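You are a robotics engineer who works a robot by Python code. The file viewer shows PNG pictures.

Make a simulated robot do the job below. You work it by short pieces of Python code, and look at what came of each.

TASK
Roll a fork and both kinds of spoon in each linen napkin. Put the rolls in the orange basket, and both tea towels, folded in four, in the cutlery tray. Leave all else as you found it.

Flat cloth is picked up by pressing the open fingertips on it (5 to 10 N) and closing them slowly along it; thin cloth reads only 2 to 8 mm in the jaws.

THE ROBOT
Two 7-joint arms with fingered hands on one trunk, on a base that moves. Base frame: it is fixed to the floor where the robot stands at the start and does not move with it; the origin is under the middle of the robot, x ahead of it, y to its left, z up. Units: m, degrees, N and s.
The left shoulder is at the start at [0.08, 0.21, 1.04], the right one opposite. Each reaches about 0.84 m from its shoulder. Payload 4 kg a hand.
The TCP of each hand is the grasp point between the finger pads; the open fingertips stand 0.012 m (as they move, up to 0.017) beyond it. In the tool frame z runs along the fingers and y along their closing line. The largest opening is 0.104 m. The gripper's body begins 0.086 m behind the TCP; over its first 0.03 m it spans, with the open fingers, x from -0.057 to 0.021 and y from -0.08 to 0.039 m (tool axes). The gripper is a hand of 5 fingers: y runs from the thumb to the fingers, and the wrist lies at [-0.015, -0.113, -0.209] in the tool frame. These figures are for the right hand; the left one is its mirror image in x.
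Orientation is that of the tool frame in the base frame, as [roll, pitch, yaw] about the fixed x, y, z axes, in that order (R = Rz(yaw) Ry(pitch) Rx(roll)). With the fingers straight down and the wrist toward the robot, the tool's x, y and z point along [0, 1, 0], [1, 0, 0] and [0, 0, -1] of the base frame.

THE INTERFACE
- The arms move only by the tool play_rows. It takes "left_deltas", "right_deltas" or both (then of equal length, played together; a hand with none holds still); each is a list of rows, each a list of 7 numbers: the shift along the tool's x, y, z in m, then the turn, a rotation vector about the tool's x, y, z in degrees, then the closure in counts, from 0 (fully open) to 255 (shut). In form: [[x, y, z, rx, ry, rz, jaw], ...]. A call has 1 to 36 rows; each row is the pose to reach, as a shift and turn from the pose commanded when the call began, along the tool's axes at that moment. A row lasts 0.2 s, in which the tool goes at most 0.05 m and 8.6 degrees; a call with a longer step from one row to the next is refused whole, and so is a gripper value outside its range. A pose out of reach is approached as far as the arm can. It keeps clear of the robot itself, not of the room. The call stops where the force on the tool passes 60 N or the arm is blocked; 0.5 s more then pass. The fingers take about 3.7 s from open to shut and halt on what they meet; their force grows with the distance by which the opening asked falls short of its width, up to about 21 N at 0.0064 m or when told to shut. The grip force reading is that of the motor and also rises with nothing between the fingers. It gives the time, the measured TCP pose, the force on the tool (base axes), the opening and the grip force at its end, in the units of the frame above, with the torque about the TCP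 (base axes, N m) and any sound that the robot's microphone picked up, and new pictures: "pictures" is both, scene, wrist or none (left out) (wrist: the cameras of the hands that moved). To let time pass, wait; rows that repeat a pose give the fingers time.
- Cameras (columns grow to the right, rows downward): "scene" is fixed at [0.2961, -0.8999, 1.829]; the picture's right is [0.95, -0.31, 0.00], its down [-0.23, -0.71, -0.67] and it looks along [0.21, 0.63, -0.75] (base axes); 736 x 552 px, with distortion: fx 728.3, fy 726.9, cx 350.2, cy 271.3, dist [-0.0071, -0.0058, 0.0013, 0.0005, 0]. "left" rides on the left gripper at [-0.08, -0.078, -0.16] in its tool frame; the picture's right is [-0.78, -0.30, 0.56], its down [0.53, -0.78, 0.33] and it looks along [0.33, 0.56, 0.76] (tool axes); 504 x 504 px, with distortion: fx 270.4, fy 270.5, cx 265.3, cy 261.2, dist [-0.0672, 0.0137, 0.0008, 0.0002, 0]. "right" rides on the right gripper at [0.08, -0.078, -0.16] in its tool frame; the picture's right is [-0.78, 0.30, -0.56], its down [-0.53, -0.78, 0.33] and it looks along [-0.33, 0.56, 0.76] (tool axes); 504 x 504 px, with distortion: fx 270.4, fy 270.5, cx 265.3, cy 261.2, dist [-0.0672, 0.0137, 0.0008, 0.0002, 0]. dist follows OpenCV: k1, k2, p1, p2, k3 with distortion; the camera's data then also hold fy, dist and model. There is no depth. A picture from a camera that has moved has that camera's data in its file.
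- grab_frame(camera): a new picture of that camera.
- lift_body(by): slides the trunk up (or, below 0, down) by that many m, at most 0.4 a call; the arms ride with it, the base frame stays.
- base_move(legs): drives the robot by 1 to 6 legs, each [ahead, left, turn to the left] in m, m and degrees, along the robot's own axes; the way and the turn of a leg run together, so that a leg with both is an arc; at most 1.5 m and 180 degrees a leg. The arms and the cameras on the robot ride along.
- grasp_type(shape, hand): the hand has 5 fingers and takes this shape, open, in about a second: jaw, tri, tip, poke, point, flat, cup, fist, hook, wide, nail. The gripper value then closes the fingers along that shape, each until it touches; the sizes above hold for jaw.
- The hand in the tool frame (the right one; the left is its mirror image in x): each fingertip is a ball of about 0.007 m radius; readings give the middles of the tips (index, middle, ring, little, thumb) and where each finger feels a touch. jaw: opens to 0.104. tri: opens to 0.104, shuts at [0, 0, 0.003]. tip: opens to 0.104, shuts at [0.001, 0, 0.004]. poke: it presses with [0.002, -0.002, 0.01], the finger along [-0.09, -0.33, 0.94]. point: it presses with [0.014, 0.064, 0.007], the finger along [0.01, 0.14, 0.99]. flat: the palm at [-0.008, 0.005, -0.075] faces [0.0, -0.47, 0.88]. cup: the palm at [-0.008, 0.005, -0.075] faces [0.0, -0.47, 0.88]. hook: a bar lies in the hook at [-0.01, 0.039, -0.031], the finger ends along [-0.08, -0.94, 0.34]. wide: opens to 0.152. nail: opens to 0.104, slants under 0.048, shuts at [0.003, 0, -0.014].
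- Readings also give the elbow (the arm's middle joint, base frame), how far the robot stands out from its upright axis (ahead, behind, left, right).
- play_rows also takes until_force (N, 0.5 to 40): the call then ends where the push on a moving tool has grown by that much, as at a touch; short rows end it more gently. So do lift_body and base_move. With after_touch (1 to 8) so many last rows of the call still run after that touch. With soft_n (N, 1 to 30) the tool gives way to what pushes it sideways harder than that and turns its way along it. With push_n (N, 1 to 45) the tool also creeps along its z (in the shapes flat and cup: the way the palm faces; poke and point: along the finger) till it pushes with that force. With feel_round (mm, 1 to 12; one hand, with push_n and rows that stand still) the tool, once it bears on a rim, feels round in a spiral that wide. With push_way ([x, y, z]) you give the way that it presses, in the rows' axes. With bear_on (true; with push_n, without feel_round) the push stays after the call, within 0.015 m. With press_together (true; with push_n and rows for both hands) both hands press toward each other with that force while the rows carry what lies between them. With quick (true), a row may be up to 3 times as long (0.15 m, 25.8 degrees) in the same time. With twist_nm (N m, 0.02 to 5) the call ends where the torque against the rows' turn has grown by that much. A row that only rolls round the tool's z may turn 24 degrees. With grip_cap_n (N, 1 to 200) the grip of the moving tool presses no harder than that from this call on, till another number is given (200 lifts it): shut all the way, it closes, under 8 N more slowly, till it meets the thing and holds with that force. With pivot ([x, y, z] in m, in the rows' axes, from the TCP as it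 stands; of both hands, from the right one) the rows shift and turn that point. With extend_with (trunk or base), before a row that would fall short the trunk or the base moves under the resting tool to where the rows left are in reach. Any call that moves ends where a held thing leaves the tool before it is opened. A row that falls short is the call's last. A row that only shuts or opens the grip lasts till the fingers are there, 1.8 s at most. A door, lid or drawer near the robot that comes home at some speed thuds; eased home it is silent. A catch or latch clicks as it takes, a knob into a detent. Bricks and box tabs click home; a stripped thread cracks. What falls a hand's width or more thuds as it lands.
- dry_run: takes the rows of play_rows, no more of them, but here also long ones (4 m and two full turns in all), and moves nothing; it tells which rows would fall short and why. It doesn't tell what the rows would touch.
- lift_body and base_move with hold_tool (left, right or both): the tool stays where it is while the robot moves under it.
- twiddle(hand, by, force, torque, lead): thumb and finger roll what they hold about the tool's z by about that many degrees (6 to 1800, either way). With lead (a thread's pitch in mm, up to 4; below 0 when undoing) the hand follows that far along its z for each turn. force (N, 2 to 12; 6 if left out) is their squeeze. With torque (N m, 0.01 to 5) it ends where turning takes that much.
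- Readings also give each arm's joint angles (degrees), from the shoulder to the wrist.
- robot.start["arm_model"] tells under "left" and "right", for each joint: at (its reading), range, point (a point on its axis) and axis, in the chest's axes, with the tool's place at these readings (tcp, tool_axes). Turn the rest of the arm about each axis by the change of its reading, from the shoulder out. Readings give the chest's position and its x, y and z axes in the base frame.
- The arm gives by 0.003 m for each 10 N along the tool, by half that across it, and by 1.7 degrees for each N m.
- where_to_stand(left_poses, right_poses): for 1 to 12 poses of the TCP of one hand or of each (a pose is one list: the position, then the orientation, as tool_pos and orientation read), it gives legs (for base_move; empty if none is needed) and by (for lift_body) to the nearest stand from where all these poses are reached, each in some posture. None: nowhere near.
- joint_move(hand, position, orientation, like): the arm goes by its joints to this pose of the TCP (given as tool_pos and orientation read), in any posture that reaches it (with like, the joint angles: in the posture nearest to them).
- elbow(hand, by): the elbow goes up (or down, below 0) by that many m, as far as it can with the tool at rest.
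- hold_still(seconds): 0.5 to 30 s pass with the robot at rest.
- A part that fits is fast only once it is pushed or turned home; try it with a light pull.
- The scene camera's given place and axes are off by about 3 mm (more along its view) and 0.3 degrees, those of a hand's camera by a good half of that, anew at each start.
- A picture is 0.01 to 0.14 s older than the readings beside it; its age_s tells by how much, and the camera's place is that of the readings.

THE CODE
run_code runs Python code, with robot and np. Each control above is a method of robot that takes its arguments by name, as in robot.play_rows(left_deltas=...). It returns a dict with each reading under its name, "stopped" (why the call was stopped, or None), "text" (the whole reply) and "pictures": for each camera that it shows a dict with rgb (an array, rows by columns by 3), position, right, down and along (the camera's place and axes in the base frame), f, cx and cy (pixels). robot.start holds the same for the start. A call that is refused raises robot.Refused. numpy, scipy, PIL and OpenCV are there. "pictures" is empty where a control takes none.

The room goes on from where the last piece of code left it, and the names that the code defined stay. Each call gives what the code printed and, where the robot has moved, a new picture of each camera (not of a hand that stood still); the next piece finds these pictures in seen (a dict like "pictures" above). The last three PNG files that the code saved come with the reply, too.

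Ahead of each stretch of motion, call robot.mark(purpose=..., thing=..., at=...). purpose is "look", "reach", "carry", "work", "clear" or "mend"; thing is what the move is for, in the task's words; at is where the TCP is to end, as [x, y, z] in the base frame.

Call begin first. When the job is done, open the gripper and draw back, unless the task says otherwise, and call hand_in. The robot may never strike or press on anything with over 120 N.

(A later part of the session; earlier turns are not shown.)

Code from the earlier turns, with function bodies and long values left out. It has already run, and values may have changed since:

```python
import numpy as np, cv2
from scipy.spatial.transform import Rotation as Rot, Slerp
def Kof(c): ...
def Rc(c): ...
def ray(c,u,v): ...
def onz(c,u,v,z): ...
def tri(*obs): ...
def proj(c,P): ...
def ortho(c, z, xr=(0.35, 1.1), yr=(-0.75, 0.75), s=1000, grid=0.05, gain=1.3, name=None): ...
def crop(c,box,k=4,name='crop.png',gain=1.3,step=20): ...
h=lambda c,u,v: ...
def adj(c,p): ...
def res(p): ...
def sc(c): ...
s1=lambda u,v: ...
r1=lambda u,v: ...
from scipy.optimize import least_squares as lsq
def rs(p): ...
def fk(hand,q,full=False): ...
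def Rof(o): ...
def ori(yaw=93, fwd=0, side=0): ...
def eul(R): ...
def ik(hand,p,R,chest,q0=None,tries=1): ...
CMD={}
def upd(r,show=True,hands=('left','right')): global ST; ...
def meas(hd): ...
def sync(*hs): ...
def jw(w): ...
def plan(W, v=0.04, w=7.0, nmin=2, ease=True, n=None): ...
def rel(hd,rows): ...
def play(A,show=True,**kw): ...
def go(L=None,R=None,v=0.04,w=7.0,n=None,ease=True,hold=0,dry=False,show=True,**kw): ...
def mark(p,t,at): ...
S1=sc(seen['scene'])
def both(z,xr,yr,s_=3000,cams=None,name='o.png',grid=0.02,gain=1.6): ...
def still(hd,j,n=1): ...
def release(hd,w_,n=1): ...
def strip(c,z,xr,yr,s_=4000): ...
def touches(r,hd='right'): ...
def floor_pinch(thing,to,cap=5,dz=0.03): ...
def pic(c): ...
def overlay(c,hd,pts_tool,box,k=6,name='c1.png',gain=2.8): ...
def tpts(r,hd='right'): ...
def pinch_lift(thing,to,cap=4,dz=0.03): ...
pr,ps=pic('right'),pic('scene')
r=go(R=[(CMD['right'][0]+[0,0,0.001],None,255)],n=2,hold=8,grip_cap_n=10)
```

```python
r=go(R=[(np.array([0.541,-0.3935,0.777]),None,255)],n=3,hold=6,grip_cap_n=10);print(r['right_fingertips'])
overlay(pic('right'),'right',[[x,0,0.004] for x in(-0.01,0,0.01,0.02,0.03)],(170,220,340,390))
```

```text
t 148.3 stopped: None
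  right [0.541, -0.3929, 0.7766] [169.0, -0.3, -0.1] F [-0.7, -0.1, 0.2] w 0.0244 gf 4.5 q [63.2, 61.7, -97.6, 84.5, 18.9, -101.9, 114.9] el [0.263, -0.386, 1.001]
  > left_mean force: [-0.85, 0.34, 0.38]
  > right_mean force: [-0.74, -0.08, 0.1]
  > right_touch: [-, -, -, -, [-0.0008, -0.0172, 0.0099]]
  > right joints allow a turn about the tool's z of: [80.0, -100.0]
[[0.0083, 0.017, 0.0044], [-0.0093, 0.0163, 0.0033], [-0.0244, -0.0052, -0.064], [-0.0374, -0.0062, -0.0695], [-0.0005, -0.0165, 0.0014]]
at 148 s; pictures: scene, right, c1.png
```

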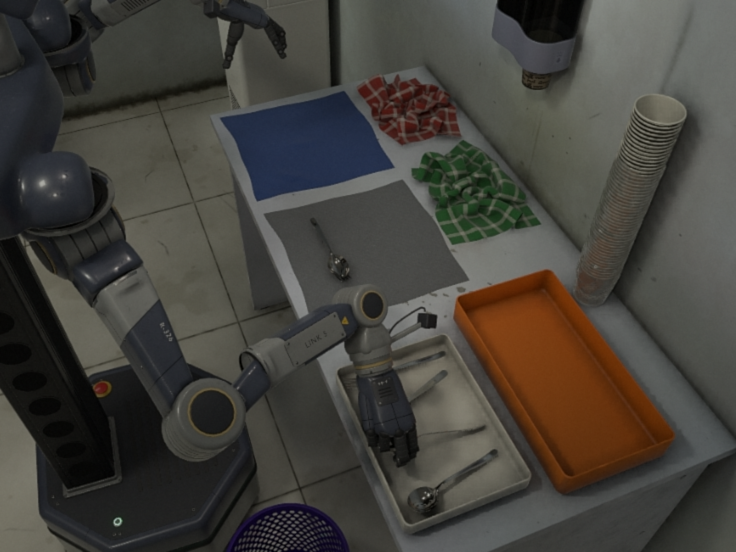

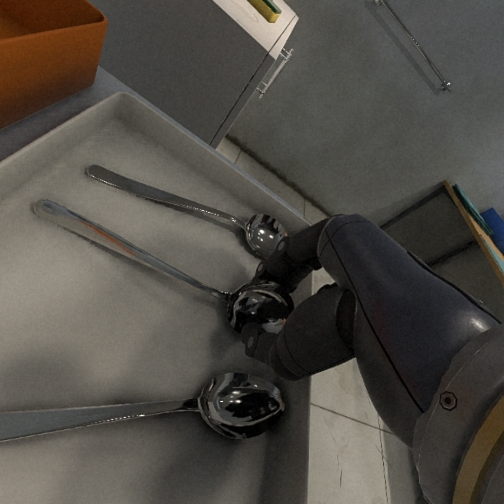

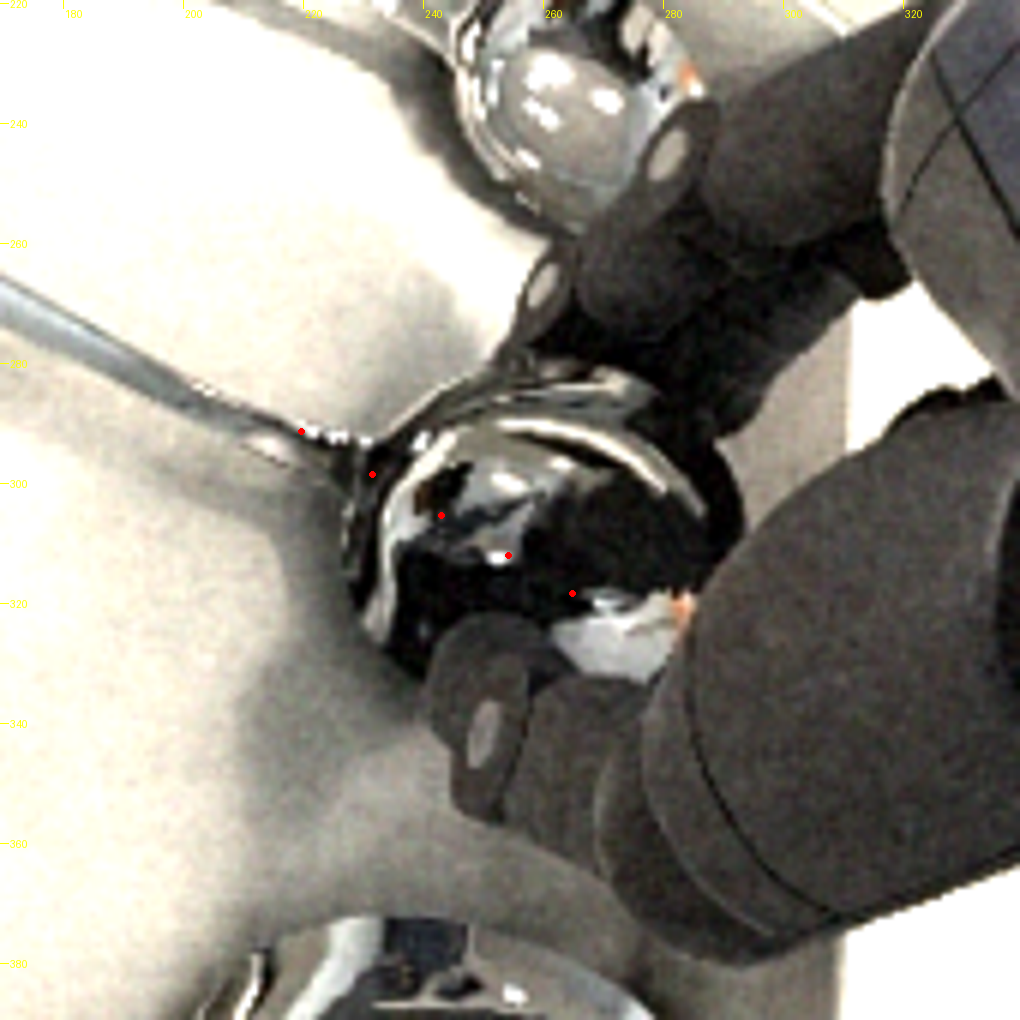

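```python
mark('carry','round spoon',[0.570,0.01,0.785])
r=go(R=[(np.array([0.545,-0.3935,0.802]),None,255)],v=0.006,hold=2);print(r['right_fingertips'])
overlay(pic('right'),'right',[[x,0,0.004] for x in(-0.01,0,0.01,0.02,0.03)],(170,220,340,390))
```

```text
t 150.6 stopped: None
  right [0.5449, -0.3938, 0.8021] [169.0, -0.3, -0.1] F [-0.9, 1.0, 0.2] w 0.0211 gf 8.1 q [62.8, 64.6, -95.6, 86.3, 21.4, -104.3, 113.5] el [0.268, -0.391, 1.013]
  > left_mean force: [-0.81, 0.31, 0.38]
  > right_mean force: [-0.95, 0.93, 0.04]
  > right_touch: [[0.0088, 0.0106, 0.0011], -, -, -, [0.0001, -0.0141, 0.0093]]
  > right joints allow a turn about the tool's z of: [70.0, -90.0]
[[0.0096, 0.017, 0.0027], [-0.0094, 0.0147, 0.0039], [-0.0251, -0.0052, -0.0654], [-0.0372, -0.0052, -0.0698], [0.0001, -0.0133, 0.0007]]
at 151 s; pictures: scene, right, c1.png
```

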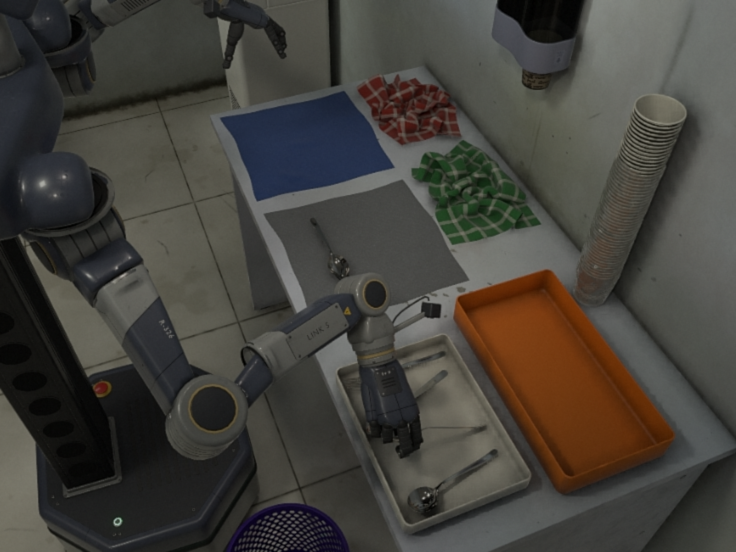

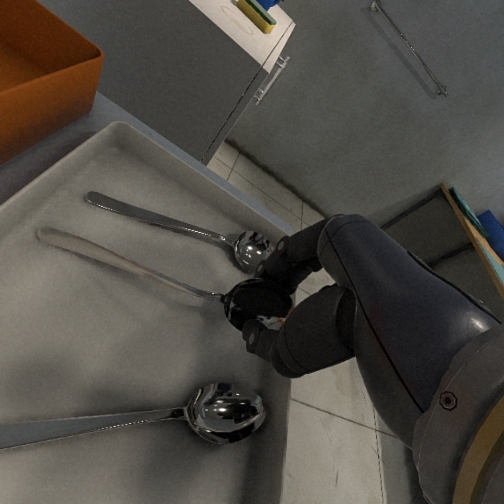

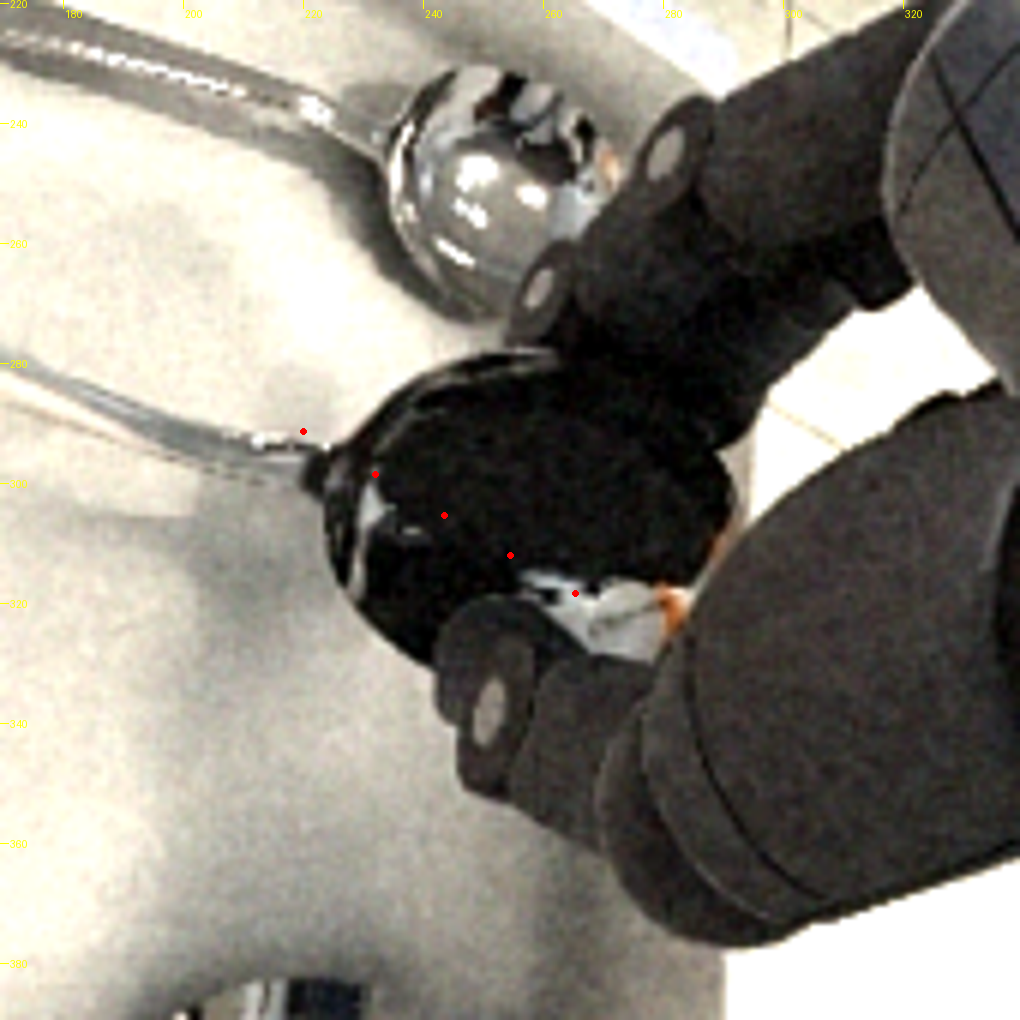

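```python
mark('mend','round spoon',[0.541,-0.394,0.7775])
r=go(R=[(np.array([0.541,-0.3935,0.7735]),None,255)],v=0.01)
release('right',0.028,1)
r=go(R=[(np.array([0.541,-0.392,0.7775]),ori(0,-8,0),None)],v=0.01,w=5,hold=1);print(r['right_fingertips'])
overlay(pic('right'),'right',[[x,0,0.004] for x in(-0.01,0,0.01,0.02,0.03)],(170,220,340,390))
```

```text
t 152.1 stopped: None
  right [0.541, -0.3941, 0.7747] [169.0, -0.3, -0.1] F [0.5, -0.5, 3.4] w 0.0108 gf 10.1 q [63.2, 61.6, -97.7, 84.2, 18.8, -101.6, 114.9] el [0.263, -0.386, 1.0]
  > right_touch: [[0.0081, 0.0059, 0.0008], [-0.0068, 0.0045, 0.0004], -, -, [0.0003, -0.002, 0.0044]]
  > right joints allow a turn about the tool's z of: [80.0, -100.0]
t 156.0 stopped: None
  right [0.5409, -0.3926, 0.7767] [-171.9, 0.0, 0.0] F [-1.3, 0.8, 1.3] w 0.0262 gf 0.0 q [69.3, 62.0, -87.9, 82.5, 33.7, -94.8, 102.4] el [0.236, -0.395, 1.0]
  > right joints allow a turn about the tool's z of: [110.0, -200.0]
[[0.0078, 0.0204, 0.0037], [-0.008, 0.0203, 0.0037], [-0.0245, -0.0069, -0.0562], [-0.0357, -0.0081, -0.0626], [0.0009, -0.0224, 0.0035]]
at 156 s; pictures: scene, right, c1.png
```

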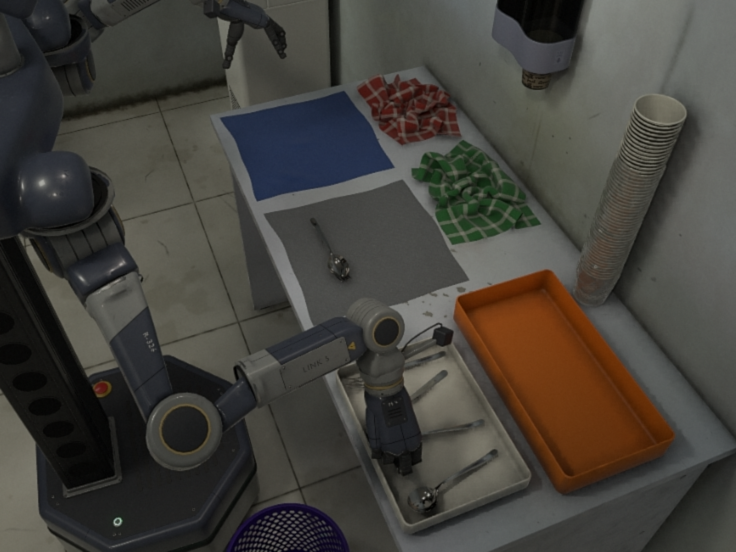

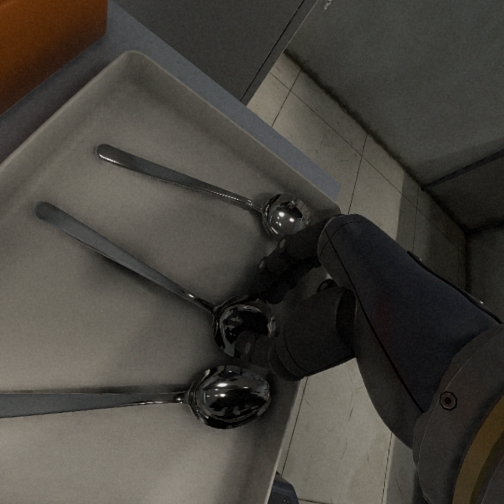

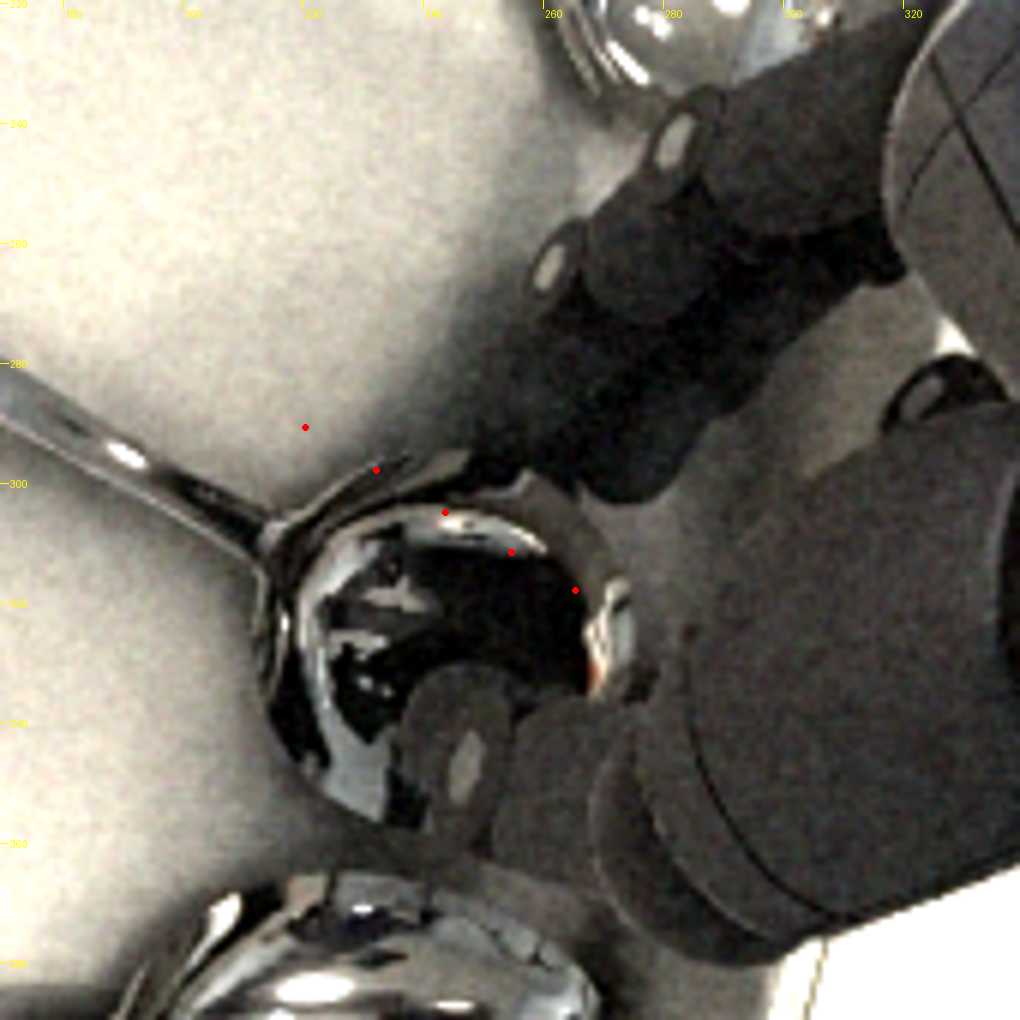

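```python
r=go(R=[(np.array([0.543,-0.385,0.7745]),ori(0,-4,0),jw(0.016))],v=0.004,show=False)
r=play(still('right',255,4),grip_cap_n=12);print(r['right_fingertips'])
overlay(pic('right'),'right',[[x,0,0.004] for x in(-0.01,0,0.01,0.02,0.03)],(170,220,340,390))
```

```text
t 159.1 stopped: None
  right [0.5431, -0.3857, 0.7741] [-176.0, -0.1, 0.0] F [-1.7, -0.5, 0.8] w 0.0026 gf 8.8 q [67.3, 61.4, -89.8, 83.4, 29.9, -96.4, 106.1] el [0.244, -0.391, 0.998]
  > left_mean force: [-0.6, 0.27, 0.27]
  > right_mean force: [-1.44, -0.3, 0.38]
  > right_touch: [[0.0074, 0.0049, 0.0013], [-0.0059, 0.001, 0.0015], -, -, [-0.0014, 0.0001, 0.0039]]
  > right joints allow a turn about the tool's z of: [100.0, -80.0]
[[0.0072, 0.011, 0.0028], [-0.0085, 0.0056, 0.0037], [-0.0249, -0.0057, -0.0633], [-0.0357, -0.0073, -0.0685], [0.0008, -0.0049, 0.0025]]
at 159 s; pictures: scene, right, c1.png
```

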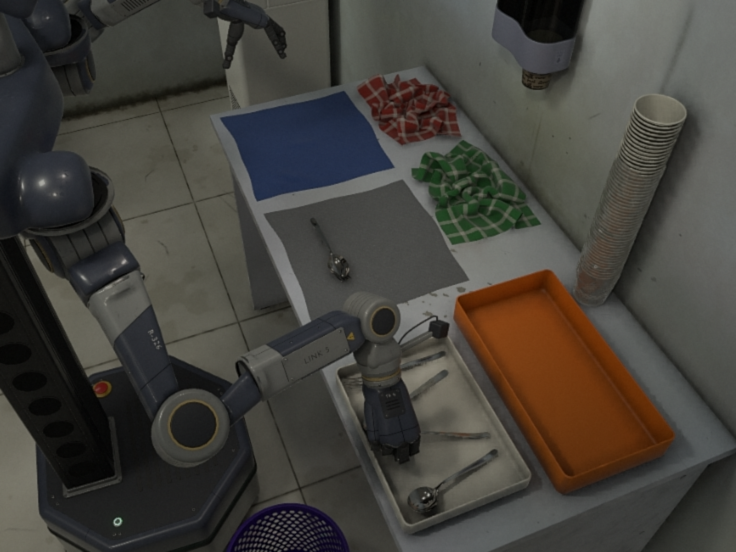

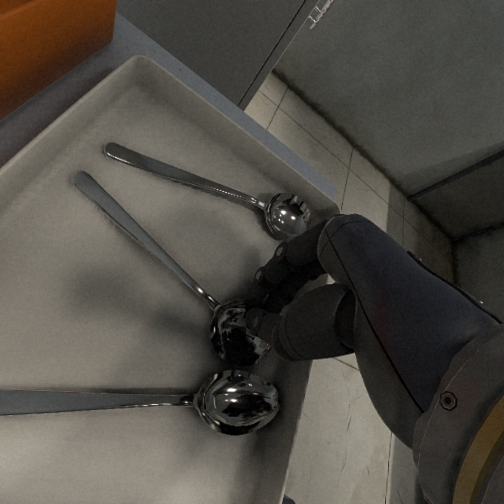

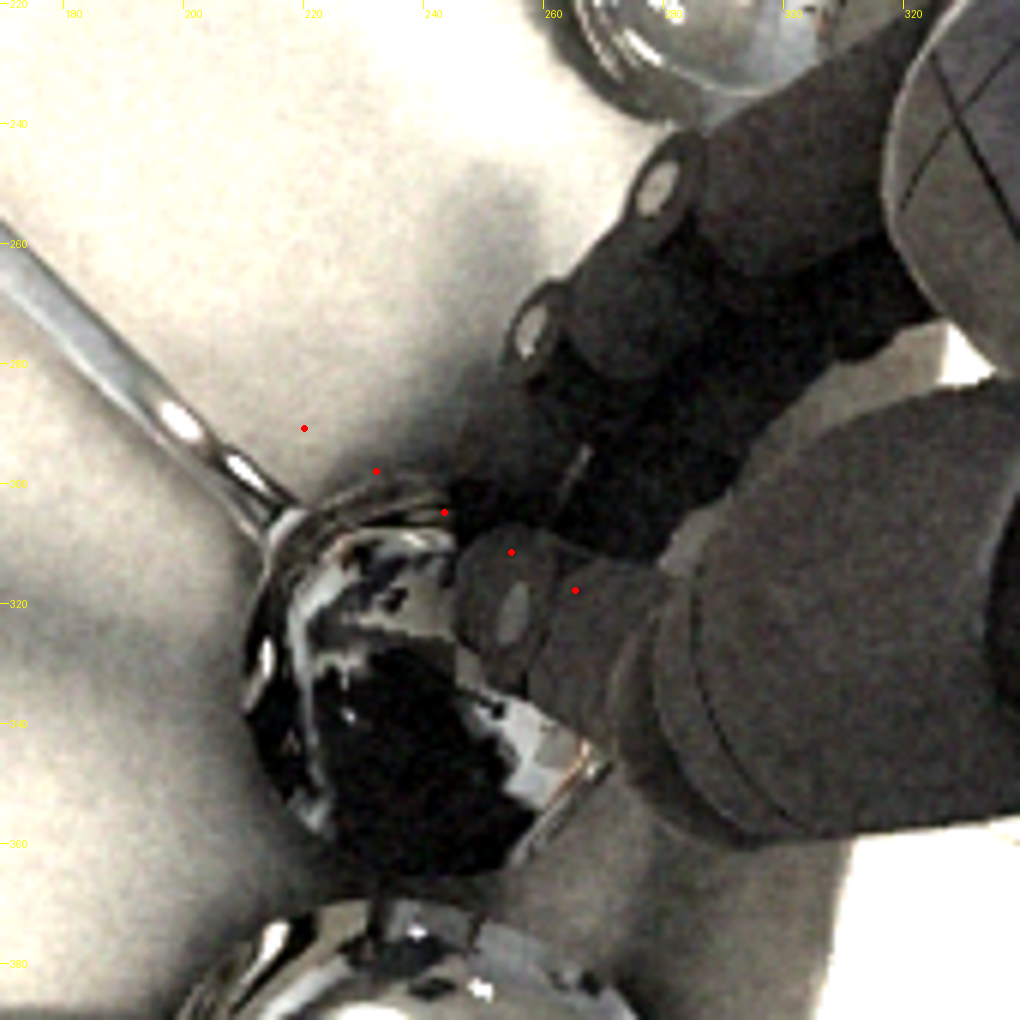

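```python
mark('carry','round spoon',[0.585,0.01,0.785])
r=go(R=[(np.array([0.547,-0.3857,0.80]),None,255)],v=0.005,hold=1);print(r['right_fingertips'])
overlay(pic('right'),'right',[[x,0,0.004] for x in(-0.01,0,0.01,0.02,0.03)],(170,220,340,390))
```

```text
t 161.1 stopped: None
  right [0.5469, -0.3861, 0.7997] [-176.0, -0.1, 0.0] F [-0.7, 0.2, -1.6] w 0.0026 gf 8.4 q [66.6, 64.2, -87.7, 84.8, 32.3, -99.2, 105.3] el [0.249, -0.396, 1.01]
  > right_touch: [[0.0082, 0.0054, 0.0017], [-0.0077, 0.0007, 0.0029], -, -, [-0.0021, 0.0004, 0.0029]]
  > right joints allow a turn about the tool's z of: [100.0, -230.0]
[[0.0078, 0.0096, 0.003], [-0.0086, 0.0042, 0.002], [-0.0254, -0.0052, -0.0642], [-0.0371, -0.0052, -0.0699], [0.0008, -0.0049, 0.0025]]
at 161 s; pictures: scene, right, c1.png
```

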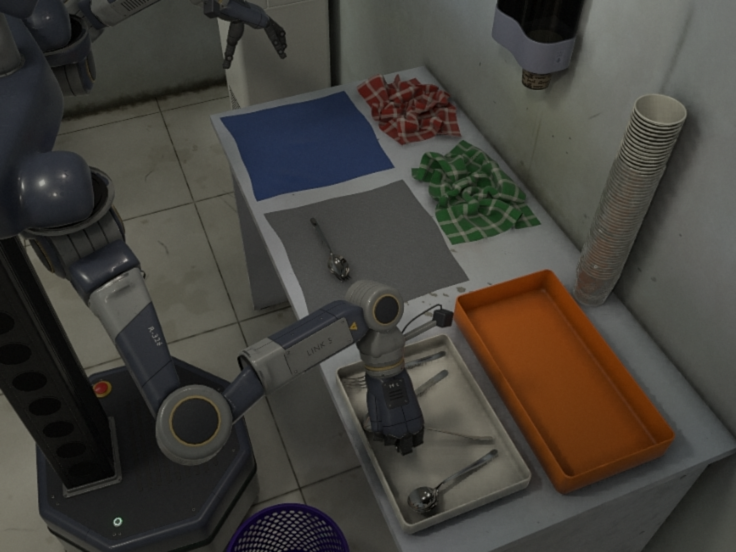

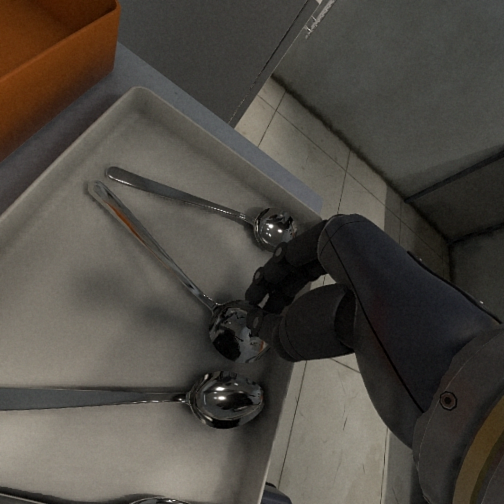

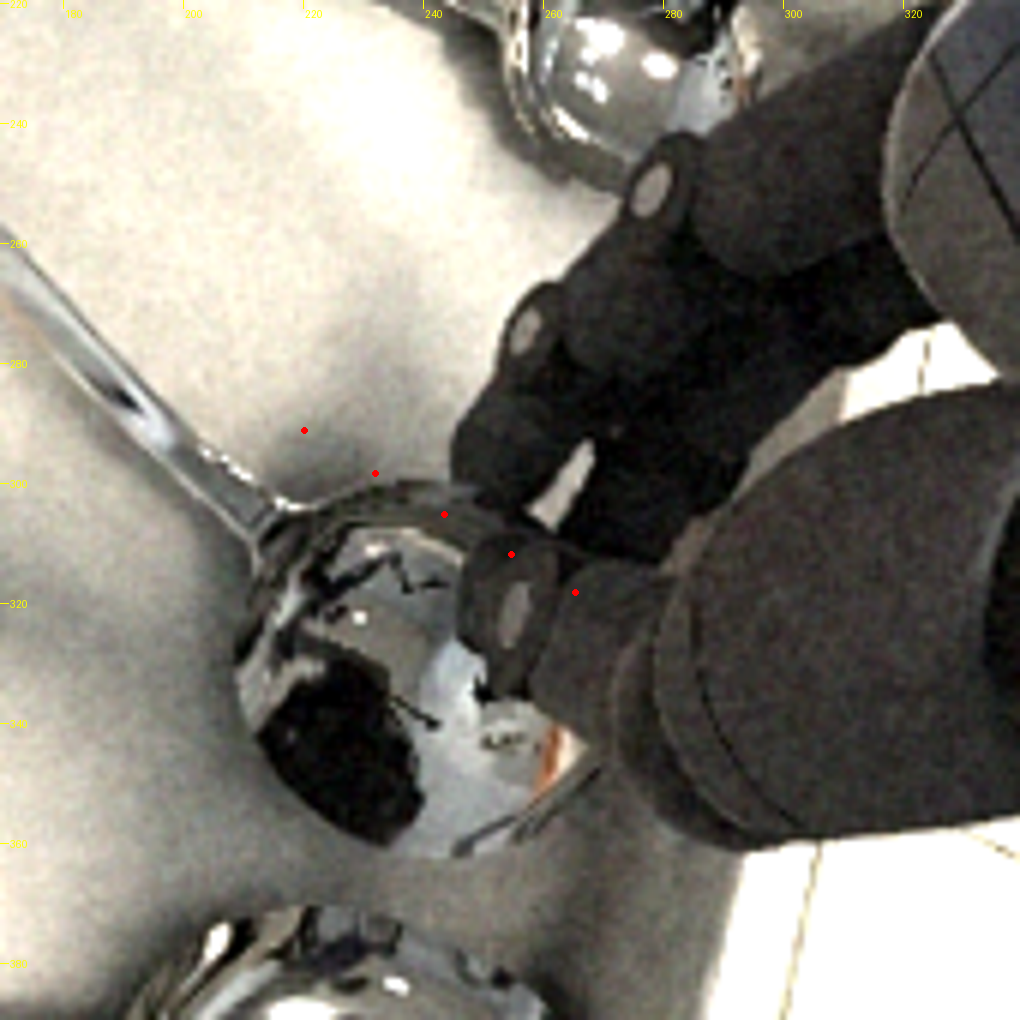

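```python
r=go(R=[(np.array([0.555,-0.375,0.835]),None,255)],v=0.006,hold=1,grip_cap_n=14);print(r['right_fingertips'])
pr,ps=pic('right'),pic('scene')
crop(ps,(350,350,530,520),k=5,name='c2.png',gain=1.8)
```

```text
t 163.2 stopped: None
  right [0.5545, -0.3754, 0.8341] [-176.0, -0.1, 0.0] F [-1.5, -1.5, -1.1] w 0.0024 gf 10.1 q [64.2, 67.5, -84.6, 86.3, 35.4, -103.8, 105.5] el [0.263, -0.398, 1.025]
  > right_touch: [[0.0086, 0.0038, 0.0018], [-0.0066, -0.0002, 0.0026], -, -, [-0.0023, 0.0005, 0.0023]]
  > right joints allow a turn about the tool's z of: [90.0, -240.0]
[[0.0075, 0.0092, 0.0041], [-0.0086, 0.0042, 0.002], [-0.0254, -0.0052, -0.0642], [-0.0371, -0.0052, -0.0699], [0.0003, -0.0047, 0.0021]]
at 163 s; pictures: scene, right, c2.png
```

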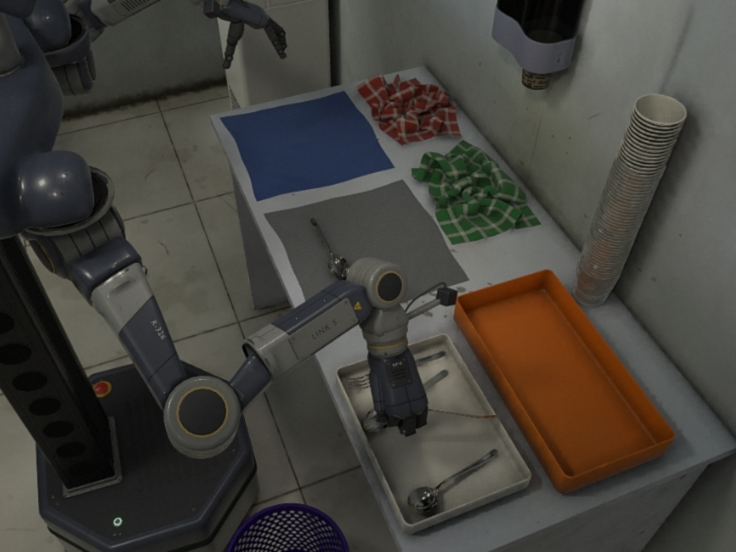

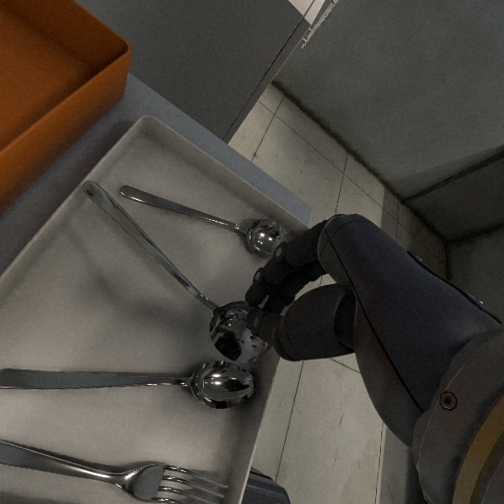

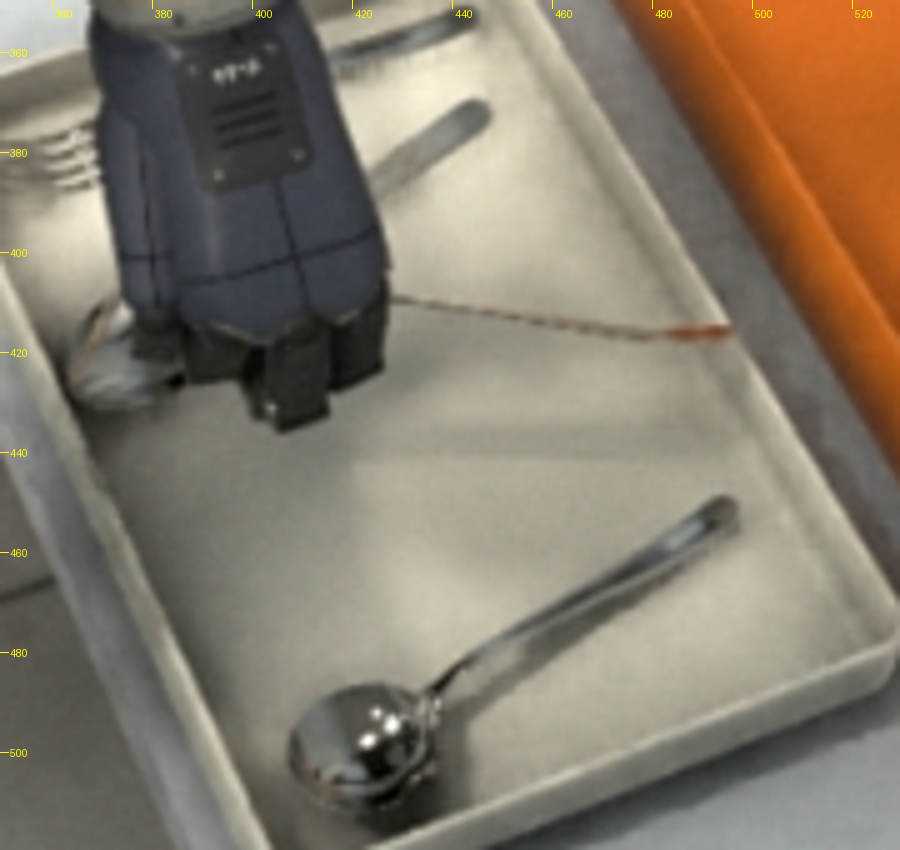

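```python
p,R=meas('right')
E,e=tri((pr,88,184),(ps,495.5,415.3));print(E,e,R.inv().apply(E-p))
# neck: wrist pixels along the handle, intersected with the scene's plane of the handle's line
def cross_line(cA,uv,cB,uv1,uv2):
    o,d=ray(cA,*uv);o2,d1=ray(cB,*uv1);_,d2=ray(cB,*uv2);n=np.cross(d1,d2)
    return o+d*((o2-o)@n)/(d@n)
for uv in[(130,226),(170,265),(195,291)]:
    q=cross_line(pr,uv,ps,(428,409),(478,416.3));print(q.round(4),R.inv().apply(q-p).round(4))
I=crop(pr,(190,270,300,380),k=8,name='c1.png',gain=2.5,step=10)
```

```text
[ 0.6989 -0.4021  0.8044] [0.0017, 0.0017] [0.14434794 0.0287243  0.02801652]
[ 0.6579 -0.3899  0.809 ] [0.1034 0.0162 0.0242]
[ 0.6214 -0.3771  0.8184] [0.0668 0.0028 0.0157]
[ 0.5986 -0.3685  0.8233] [ 0.0441 -0.0062  0.0113]
at 163 s; pictures: c1.png
```

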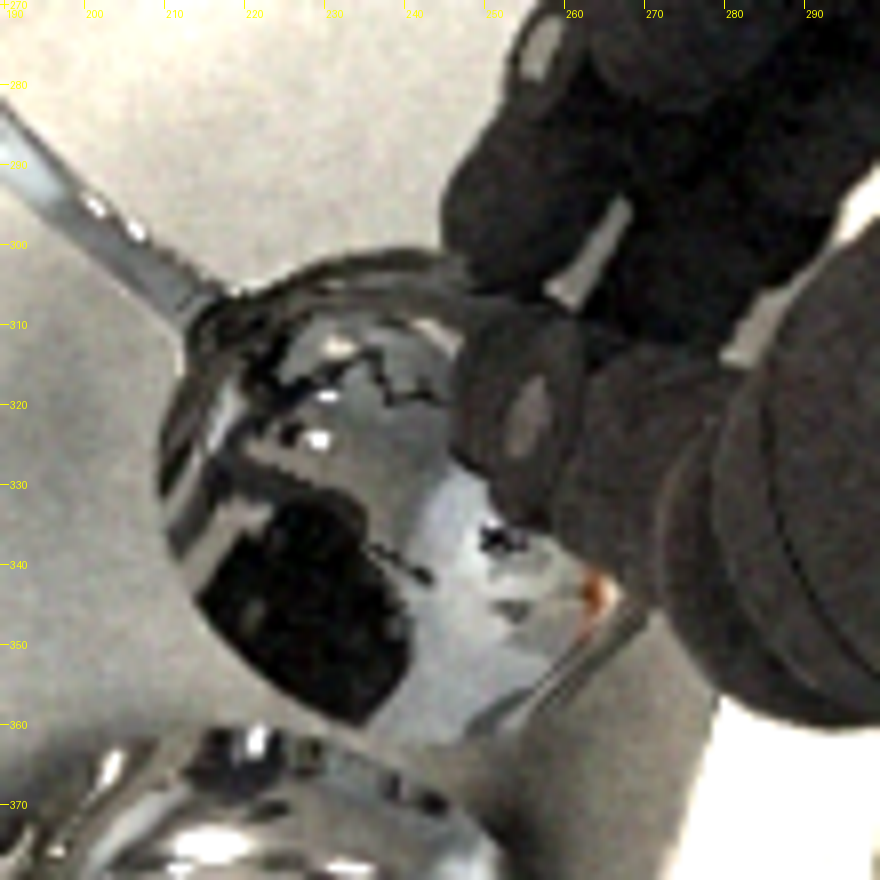

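```python
rim=[(209.3,328),(211,338),(214,345),(225,356),(235,360.5),(245,362),(253,359.5),(268,346),(213,315),(222,306),(232,301.5),(241,300.5),(248,302.5)]
def fit_rim(c,rim,hd='right',r0=0.0213):
    p,R=meas(hd);rays=[ray(c,*uv) for uv in rim]
    o=R.inv().apply(rays[0][0]-p);D=np.array([R.inv().apply(d) for _,d in rays])
    out=[]
    for n0 in([0,-.6,-.8],[0.3,-0.9,-0.4],[0.4,-0.2,-0.9]):
        def f(x):
            B=x[:3];n=x[3:]/np.linalg.norm(x[3:]);Q=o+D*(((B-o)@n)/(D@n))[:,None]
            g=np.array([0,0.002,-0.0005])-B
            return np.r_[np.linalg.norm(Q-B,axis=1)-r0,0.5*(g@n),0.3*(np.linalg.norm(g)-r0),0.01*(np.linalg.norm(x[3:])-1)]
        s_=lsq(f,np.r_[0.005,-0.015,0.012,n0],x_scale=[.01]*3+[1]*3);out.append((s_.cost,s_.x[:3].round(4),(s_.x[3:]/np.linalg.norm(s_.x[3:])).round(2)))
    return out
for o_ in fit_rim(pr,rim):print(o_)
both(0.765,(0.50,0.64),(-0.06,0.20),s_=4000,cams=[S1,ps],gain=2)
```

```text
(np.float64(2.603866130512427e-06), array([ 0.0028, -0.0156,  0.01  ]), array([ 0.39, -0.47, -0.8 ]))
(np.float64(2.6038661338557866e-06), array([ 0.0028, -0.0156,  0.01  ]), array([ 0.39, -0.47, -0.8 ]))
(np.float64(2.60386613218664e-06), array([ 0.0028, -0.0156,  0.01  ]), array([ 0.39, -0.47, -0.8 ]))
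at 163 s; pictures: o.png
```

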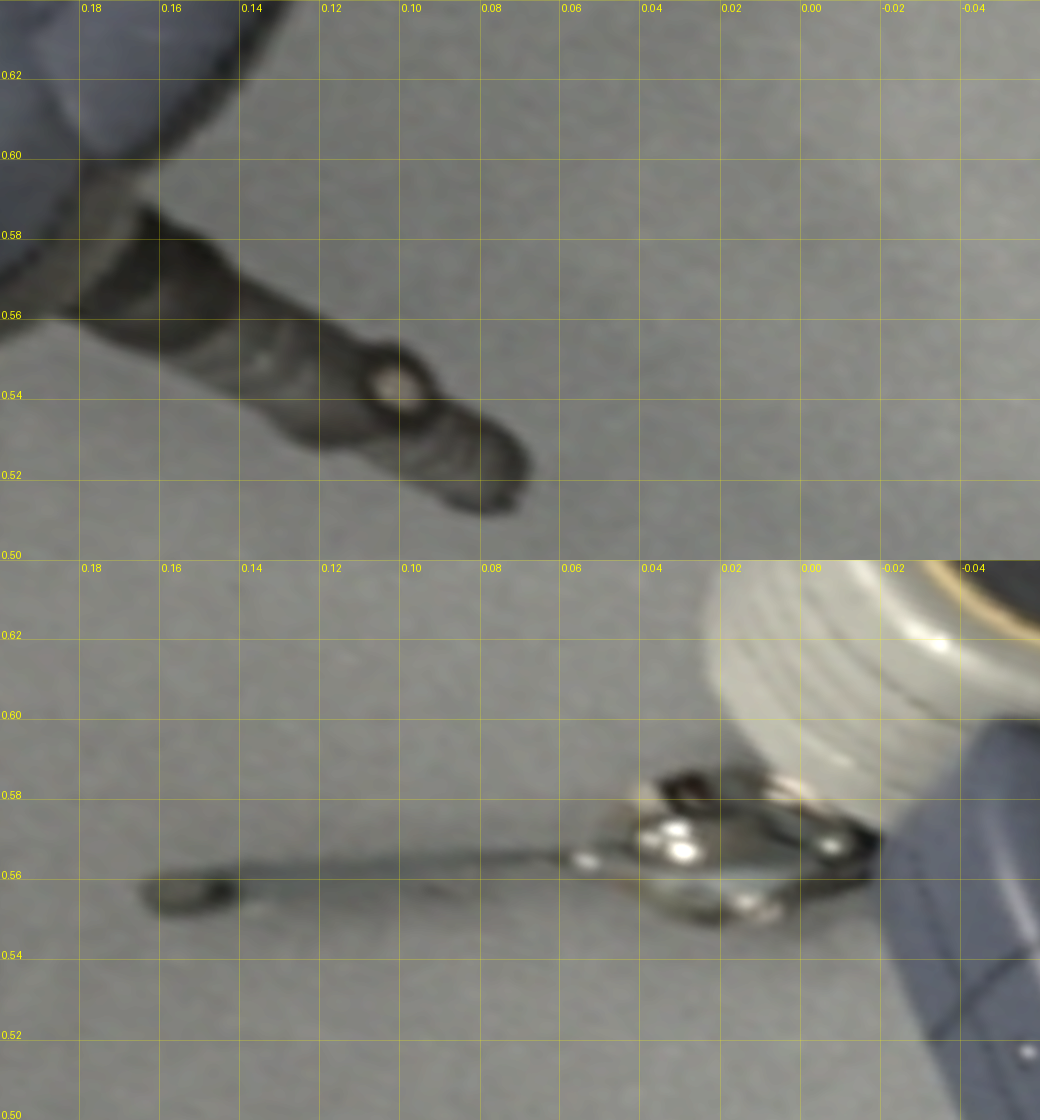

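```python
def frame(a,n):
    a=np.array(a,float);a/=np.linalg.norm(a);n=np.array(n,float);n-=a*(n@a);n/=np.linalg.norm(n);return np.stack([a,np.cross(n,a),n],1)
Bt=np.array([0.003,-0.015,0.010]);Et=np.array([0.144,0.029,0.028])
def spoon_pose(Bt,Et,nt,Bw,Ew,roll):
    Fw=frame(np.array(Ew)-Bw,[-np.sin(np.radians(roll)),0,np.cos(np.radians(roll))]);Ft=frame(Et-Bt,nt)
    R=Rot.from_matrix(Fw@Ft.T);return np.array(Bw)-R.apply(Bt),R
pp,RR=spoon_pose(Bt,Et,[0,-0.64,-0.77],[0.568,0.013,0.780],[0.558,0.16,0.765],17)
print(pp,eul(RR))
mark('carry','round spoon',pp)
Rm=Slerp([0,1],Rot.concatenate([CMD['right'][1],RR]))
W=[((0.56,-0.33,0.852),Rm(0.08),None),((0.575,-0.14,0.856),Rm(0.6),None),(pp+[0,-0.01,0.04],Rm(0.97),None),(pp+[0,0,0.018],RR,None)]
go(R=W,v=0.025,w=5,dry=True)
r=go(R=W,v=0.025,w=5,hold=1)
pr,ps=pic('right'),pic('scene')
crop(ps,(290,200,400,300),k=8,name='c2.png',gain=1.8,step=10)
```

```text
[0.58583512 0.01495402 0.78347712] [-158.72985356   -7.09446724  107.35794475]
25 rows; every row is in reach
right fingertips at the last pose, as now bent (base frame): [[0.59, 0.025, 0.796], [0.592, 0.008, 0.796], [0.613, -0.011, 0.86], [0.619, -0.022, 0.863], [0.581, 0.013, 0.801]]
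t 169.2 stopped: None
  right [0.5858, 0.0147, 0.801] [-158.8, -7.0, 107.4] F [-2.2, -1.5, -0.2] w 0.0022 gf 10.5 q [27.1, 65.9, -83.4, 80.2, 61.7, -74.8, 35.4] el [0.394, -0.282, 1.016]
  > right_touch: [[0.009, 0.0038, 0.0024], [-0.0066, 0.0004, 0.0045], -, -, [-0.0023, 0.0011, 0.0024]]
  > right joints allow a turn about the tool's z of: [110.0, -100.0]
at 169 s; pictures: scene, right, c2.png
```

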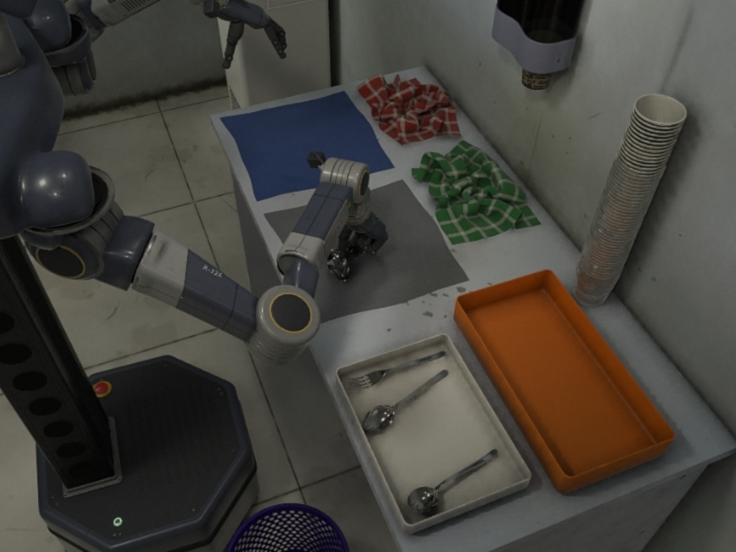

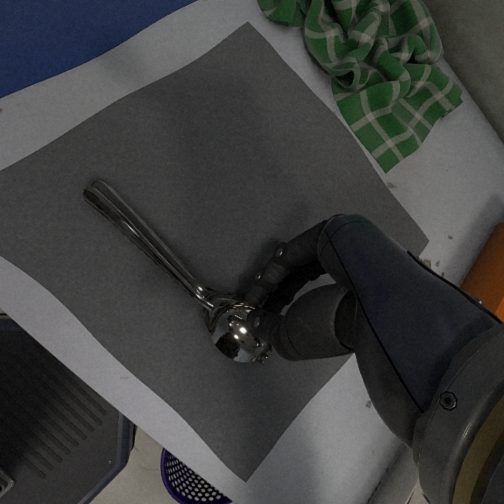

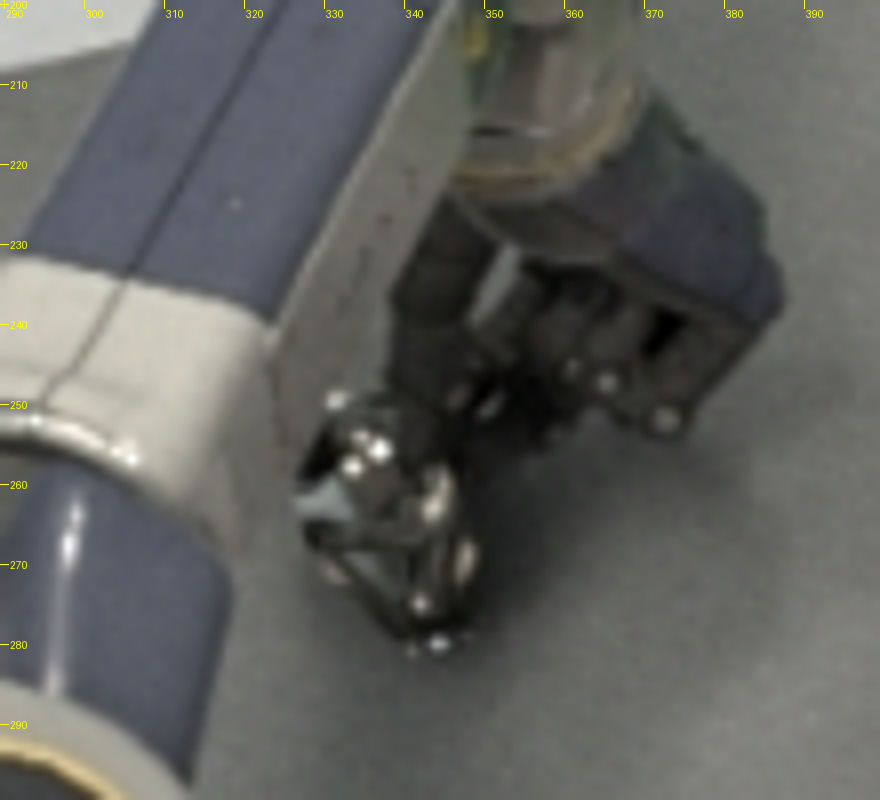

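```python
r=go(R=[(pp+[0.001,0,-0.003],None,None)],v=0.003,ease=False,until_force=5)
mark('clear','round spoon',[0.60,-0.03,0.86])
release('right',0.018,2)
p,R=CMD['right']
r=go(R=[(p+[0.003,-0.003,0.03],None,None),((0.56,-0.045,0.86),ori(93,0,0),None)],v=0.025,hold=1)
pr,ps=pic('right'),pic('scene')
both(0.765,(0.44,0.68),(-0.12,0.26),s_=2500,cams=[pr,ps],gain=2)
```

```text
t 171.3 stopped: None
  right [0.5866, 0.015, 0.7811] [-158.8, -7.0, 107.4] F [-0.4, -0.8, 2.7] w 0.0024 gf 10.2 q [26.9, 64.3, -85.2, 78.4, 60.7, -72.1, 34.8] el [0.392, -0.28, 1.01]
  > right_touch: [[0.0074, 0.0031, 0.0025], [-0.0065, 0.0011, 0.004], -, -, [-0.0017, 0.0008, 0.0037]]
  > right joints allow a turn about the tool's z of: [110.0, -90.0]
t 175.2 stopped: None
  right [0.5594, -0.0454, 0.8601] [-179.9, -0.2, 93.3] F [-0.3, -0.1, 1.0] w 0.0174 gf 0.0 q [44.3, 67.3, -91.3, 112.1, 35.3, -80.2, 64.3] el [0.345, -0.348, 1.025]
  > right joints allow a turn about the tool's z of: [110.0, -220.0]
at 175 s; pictures: scene, right, o.png
```

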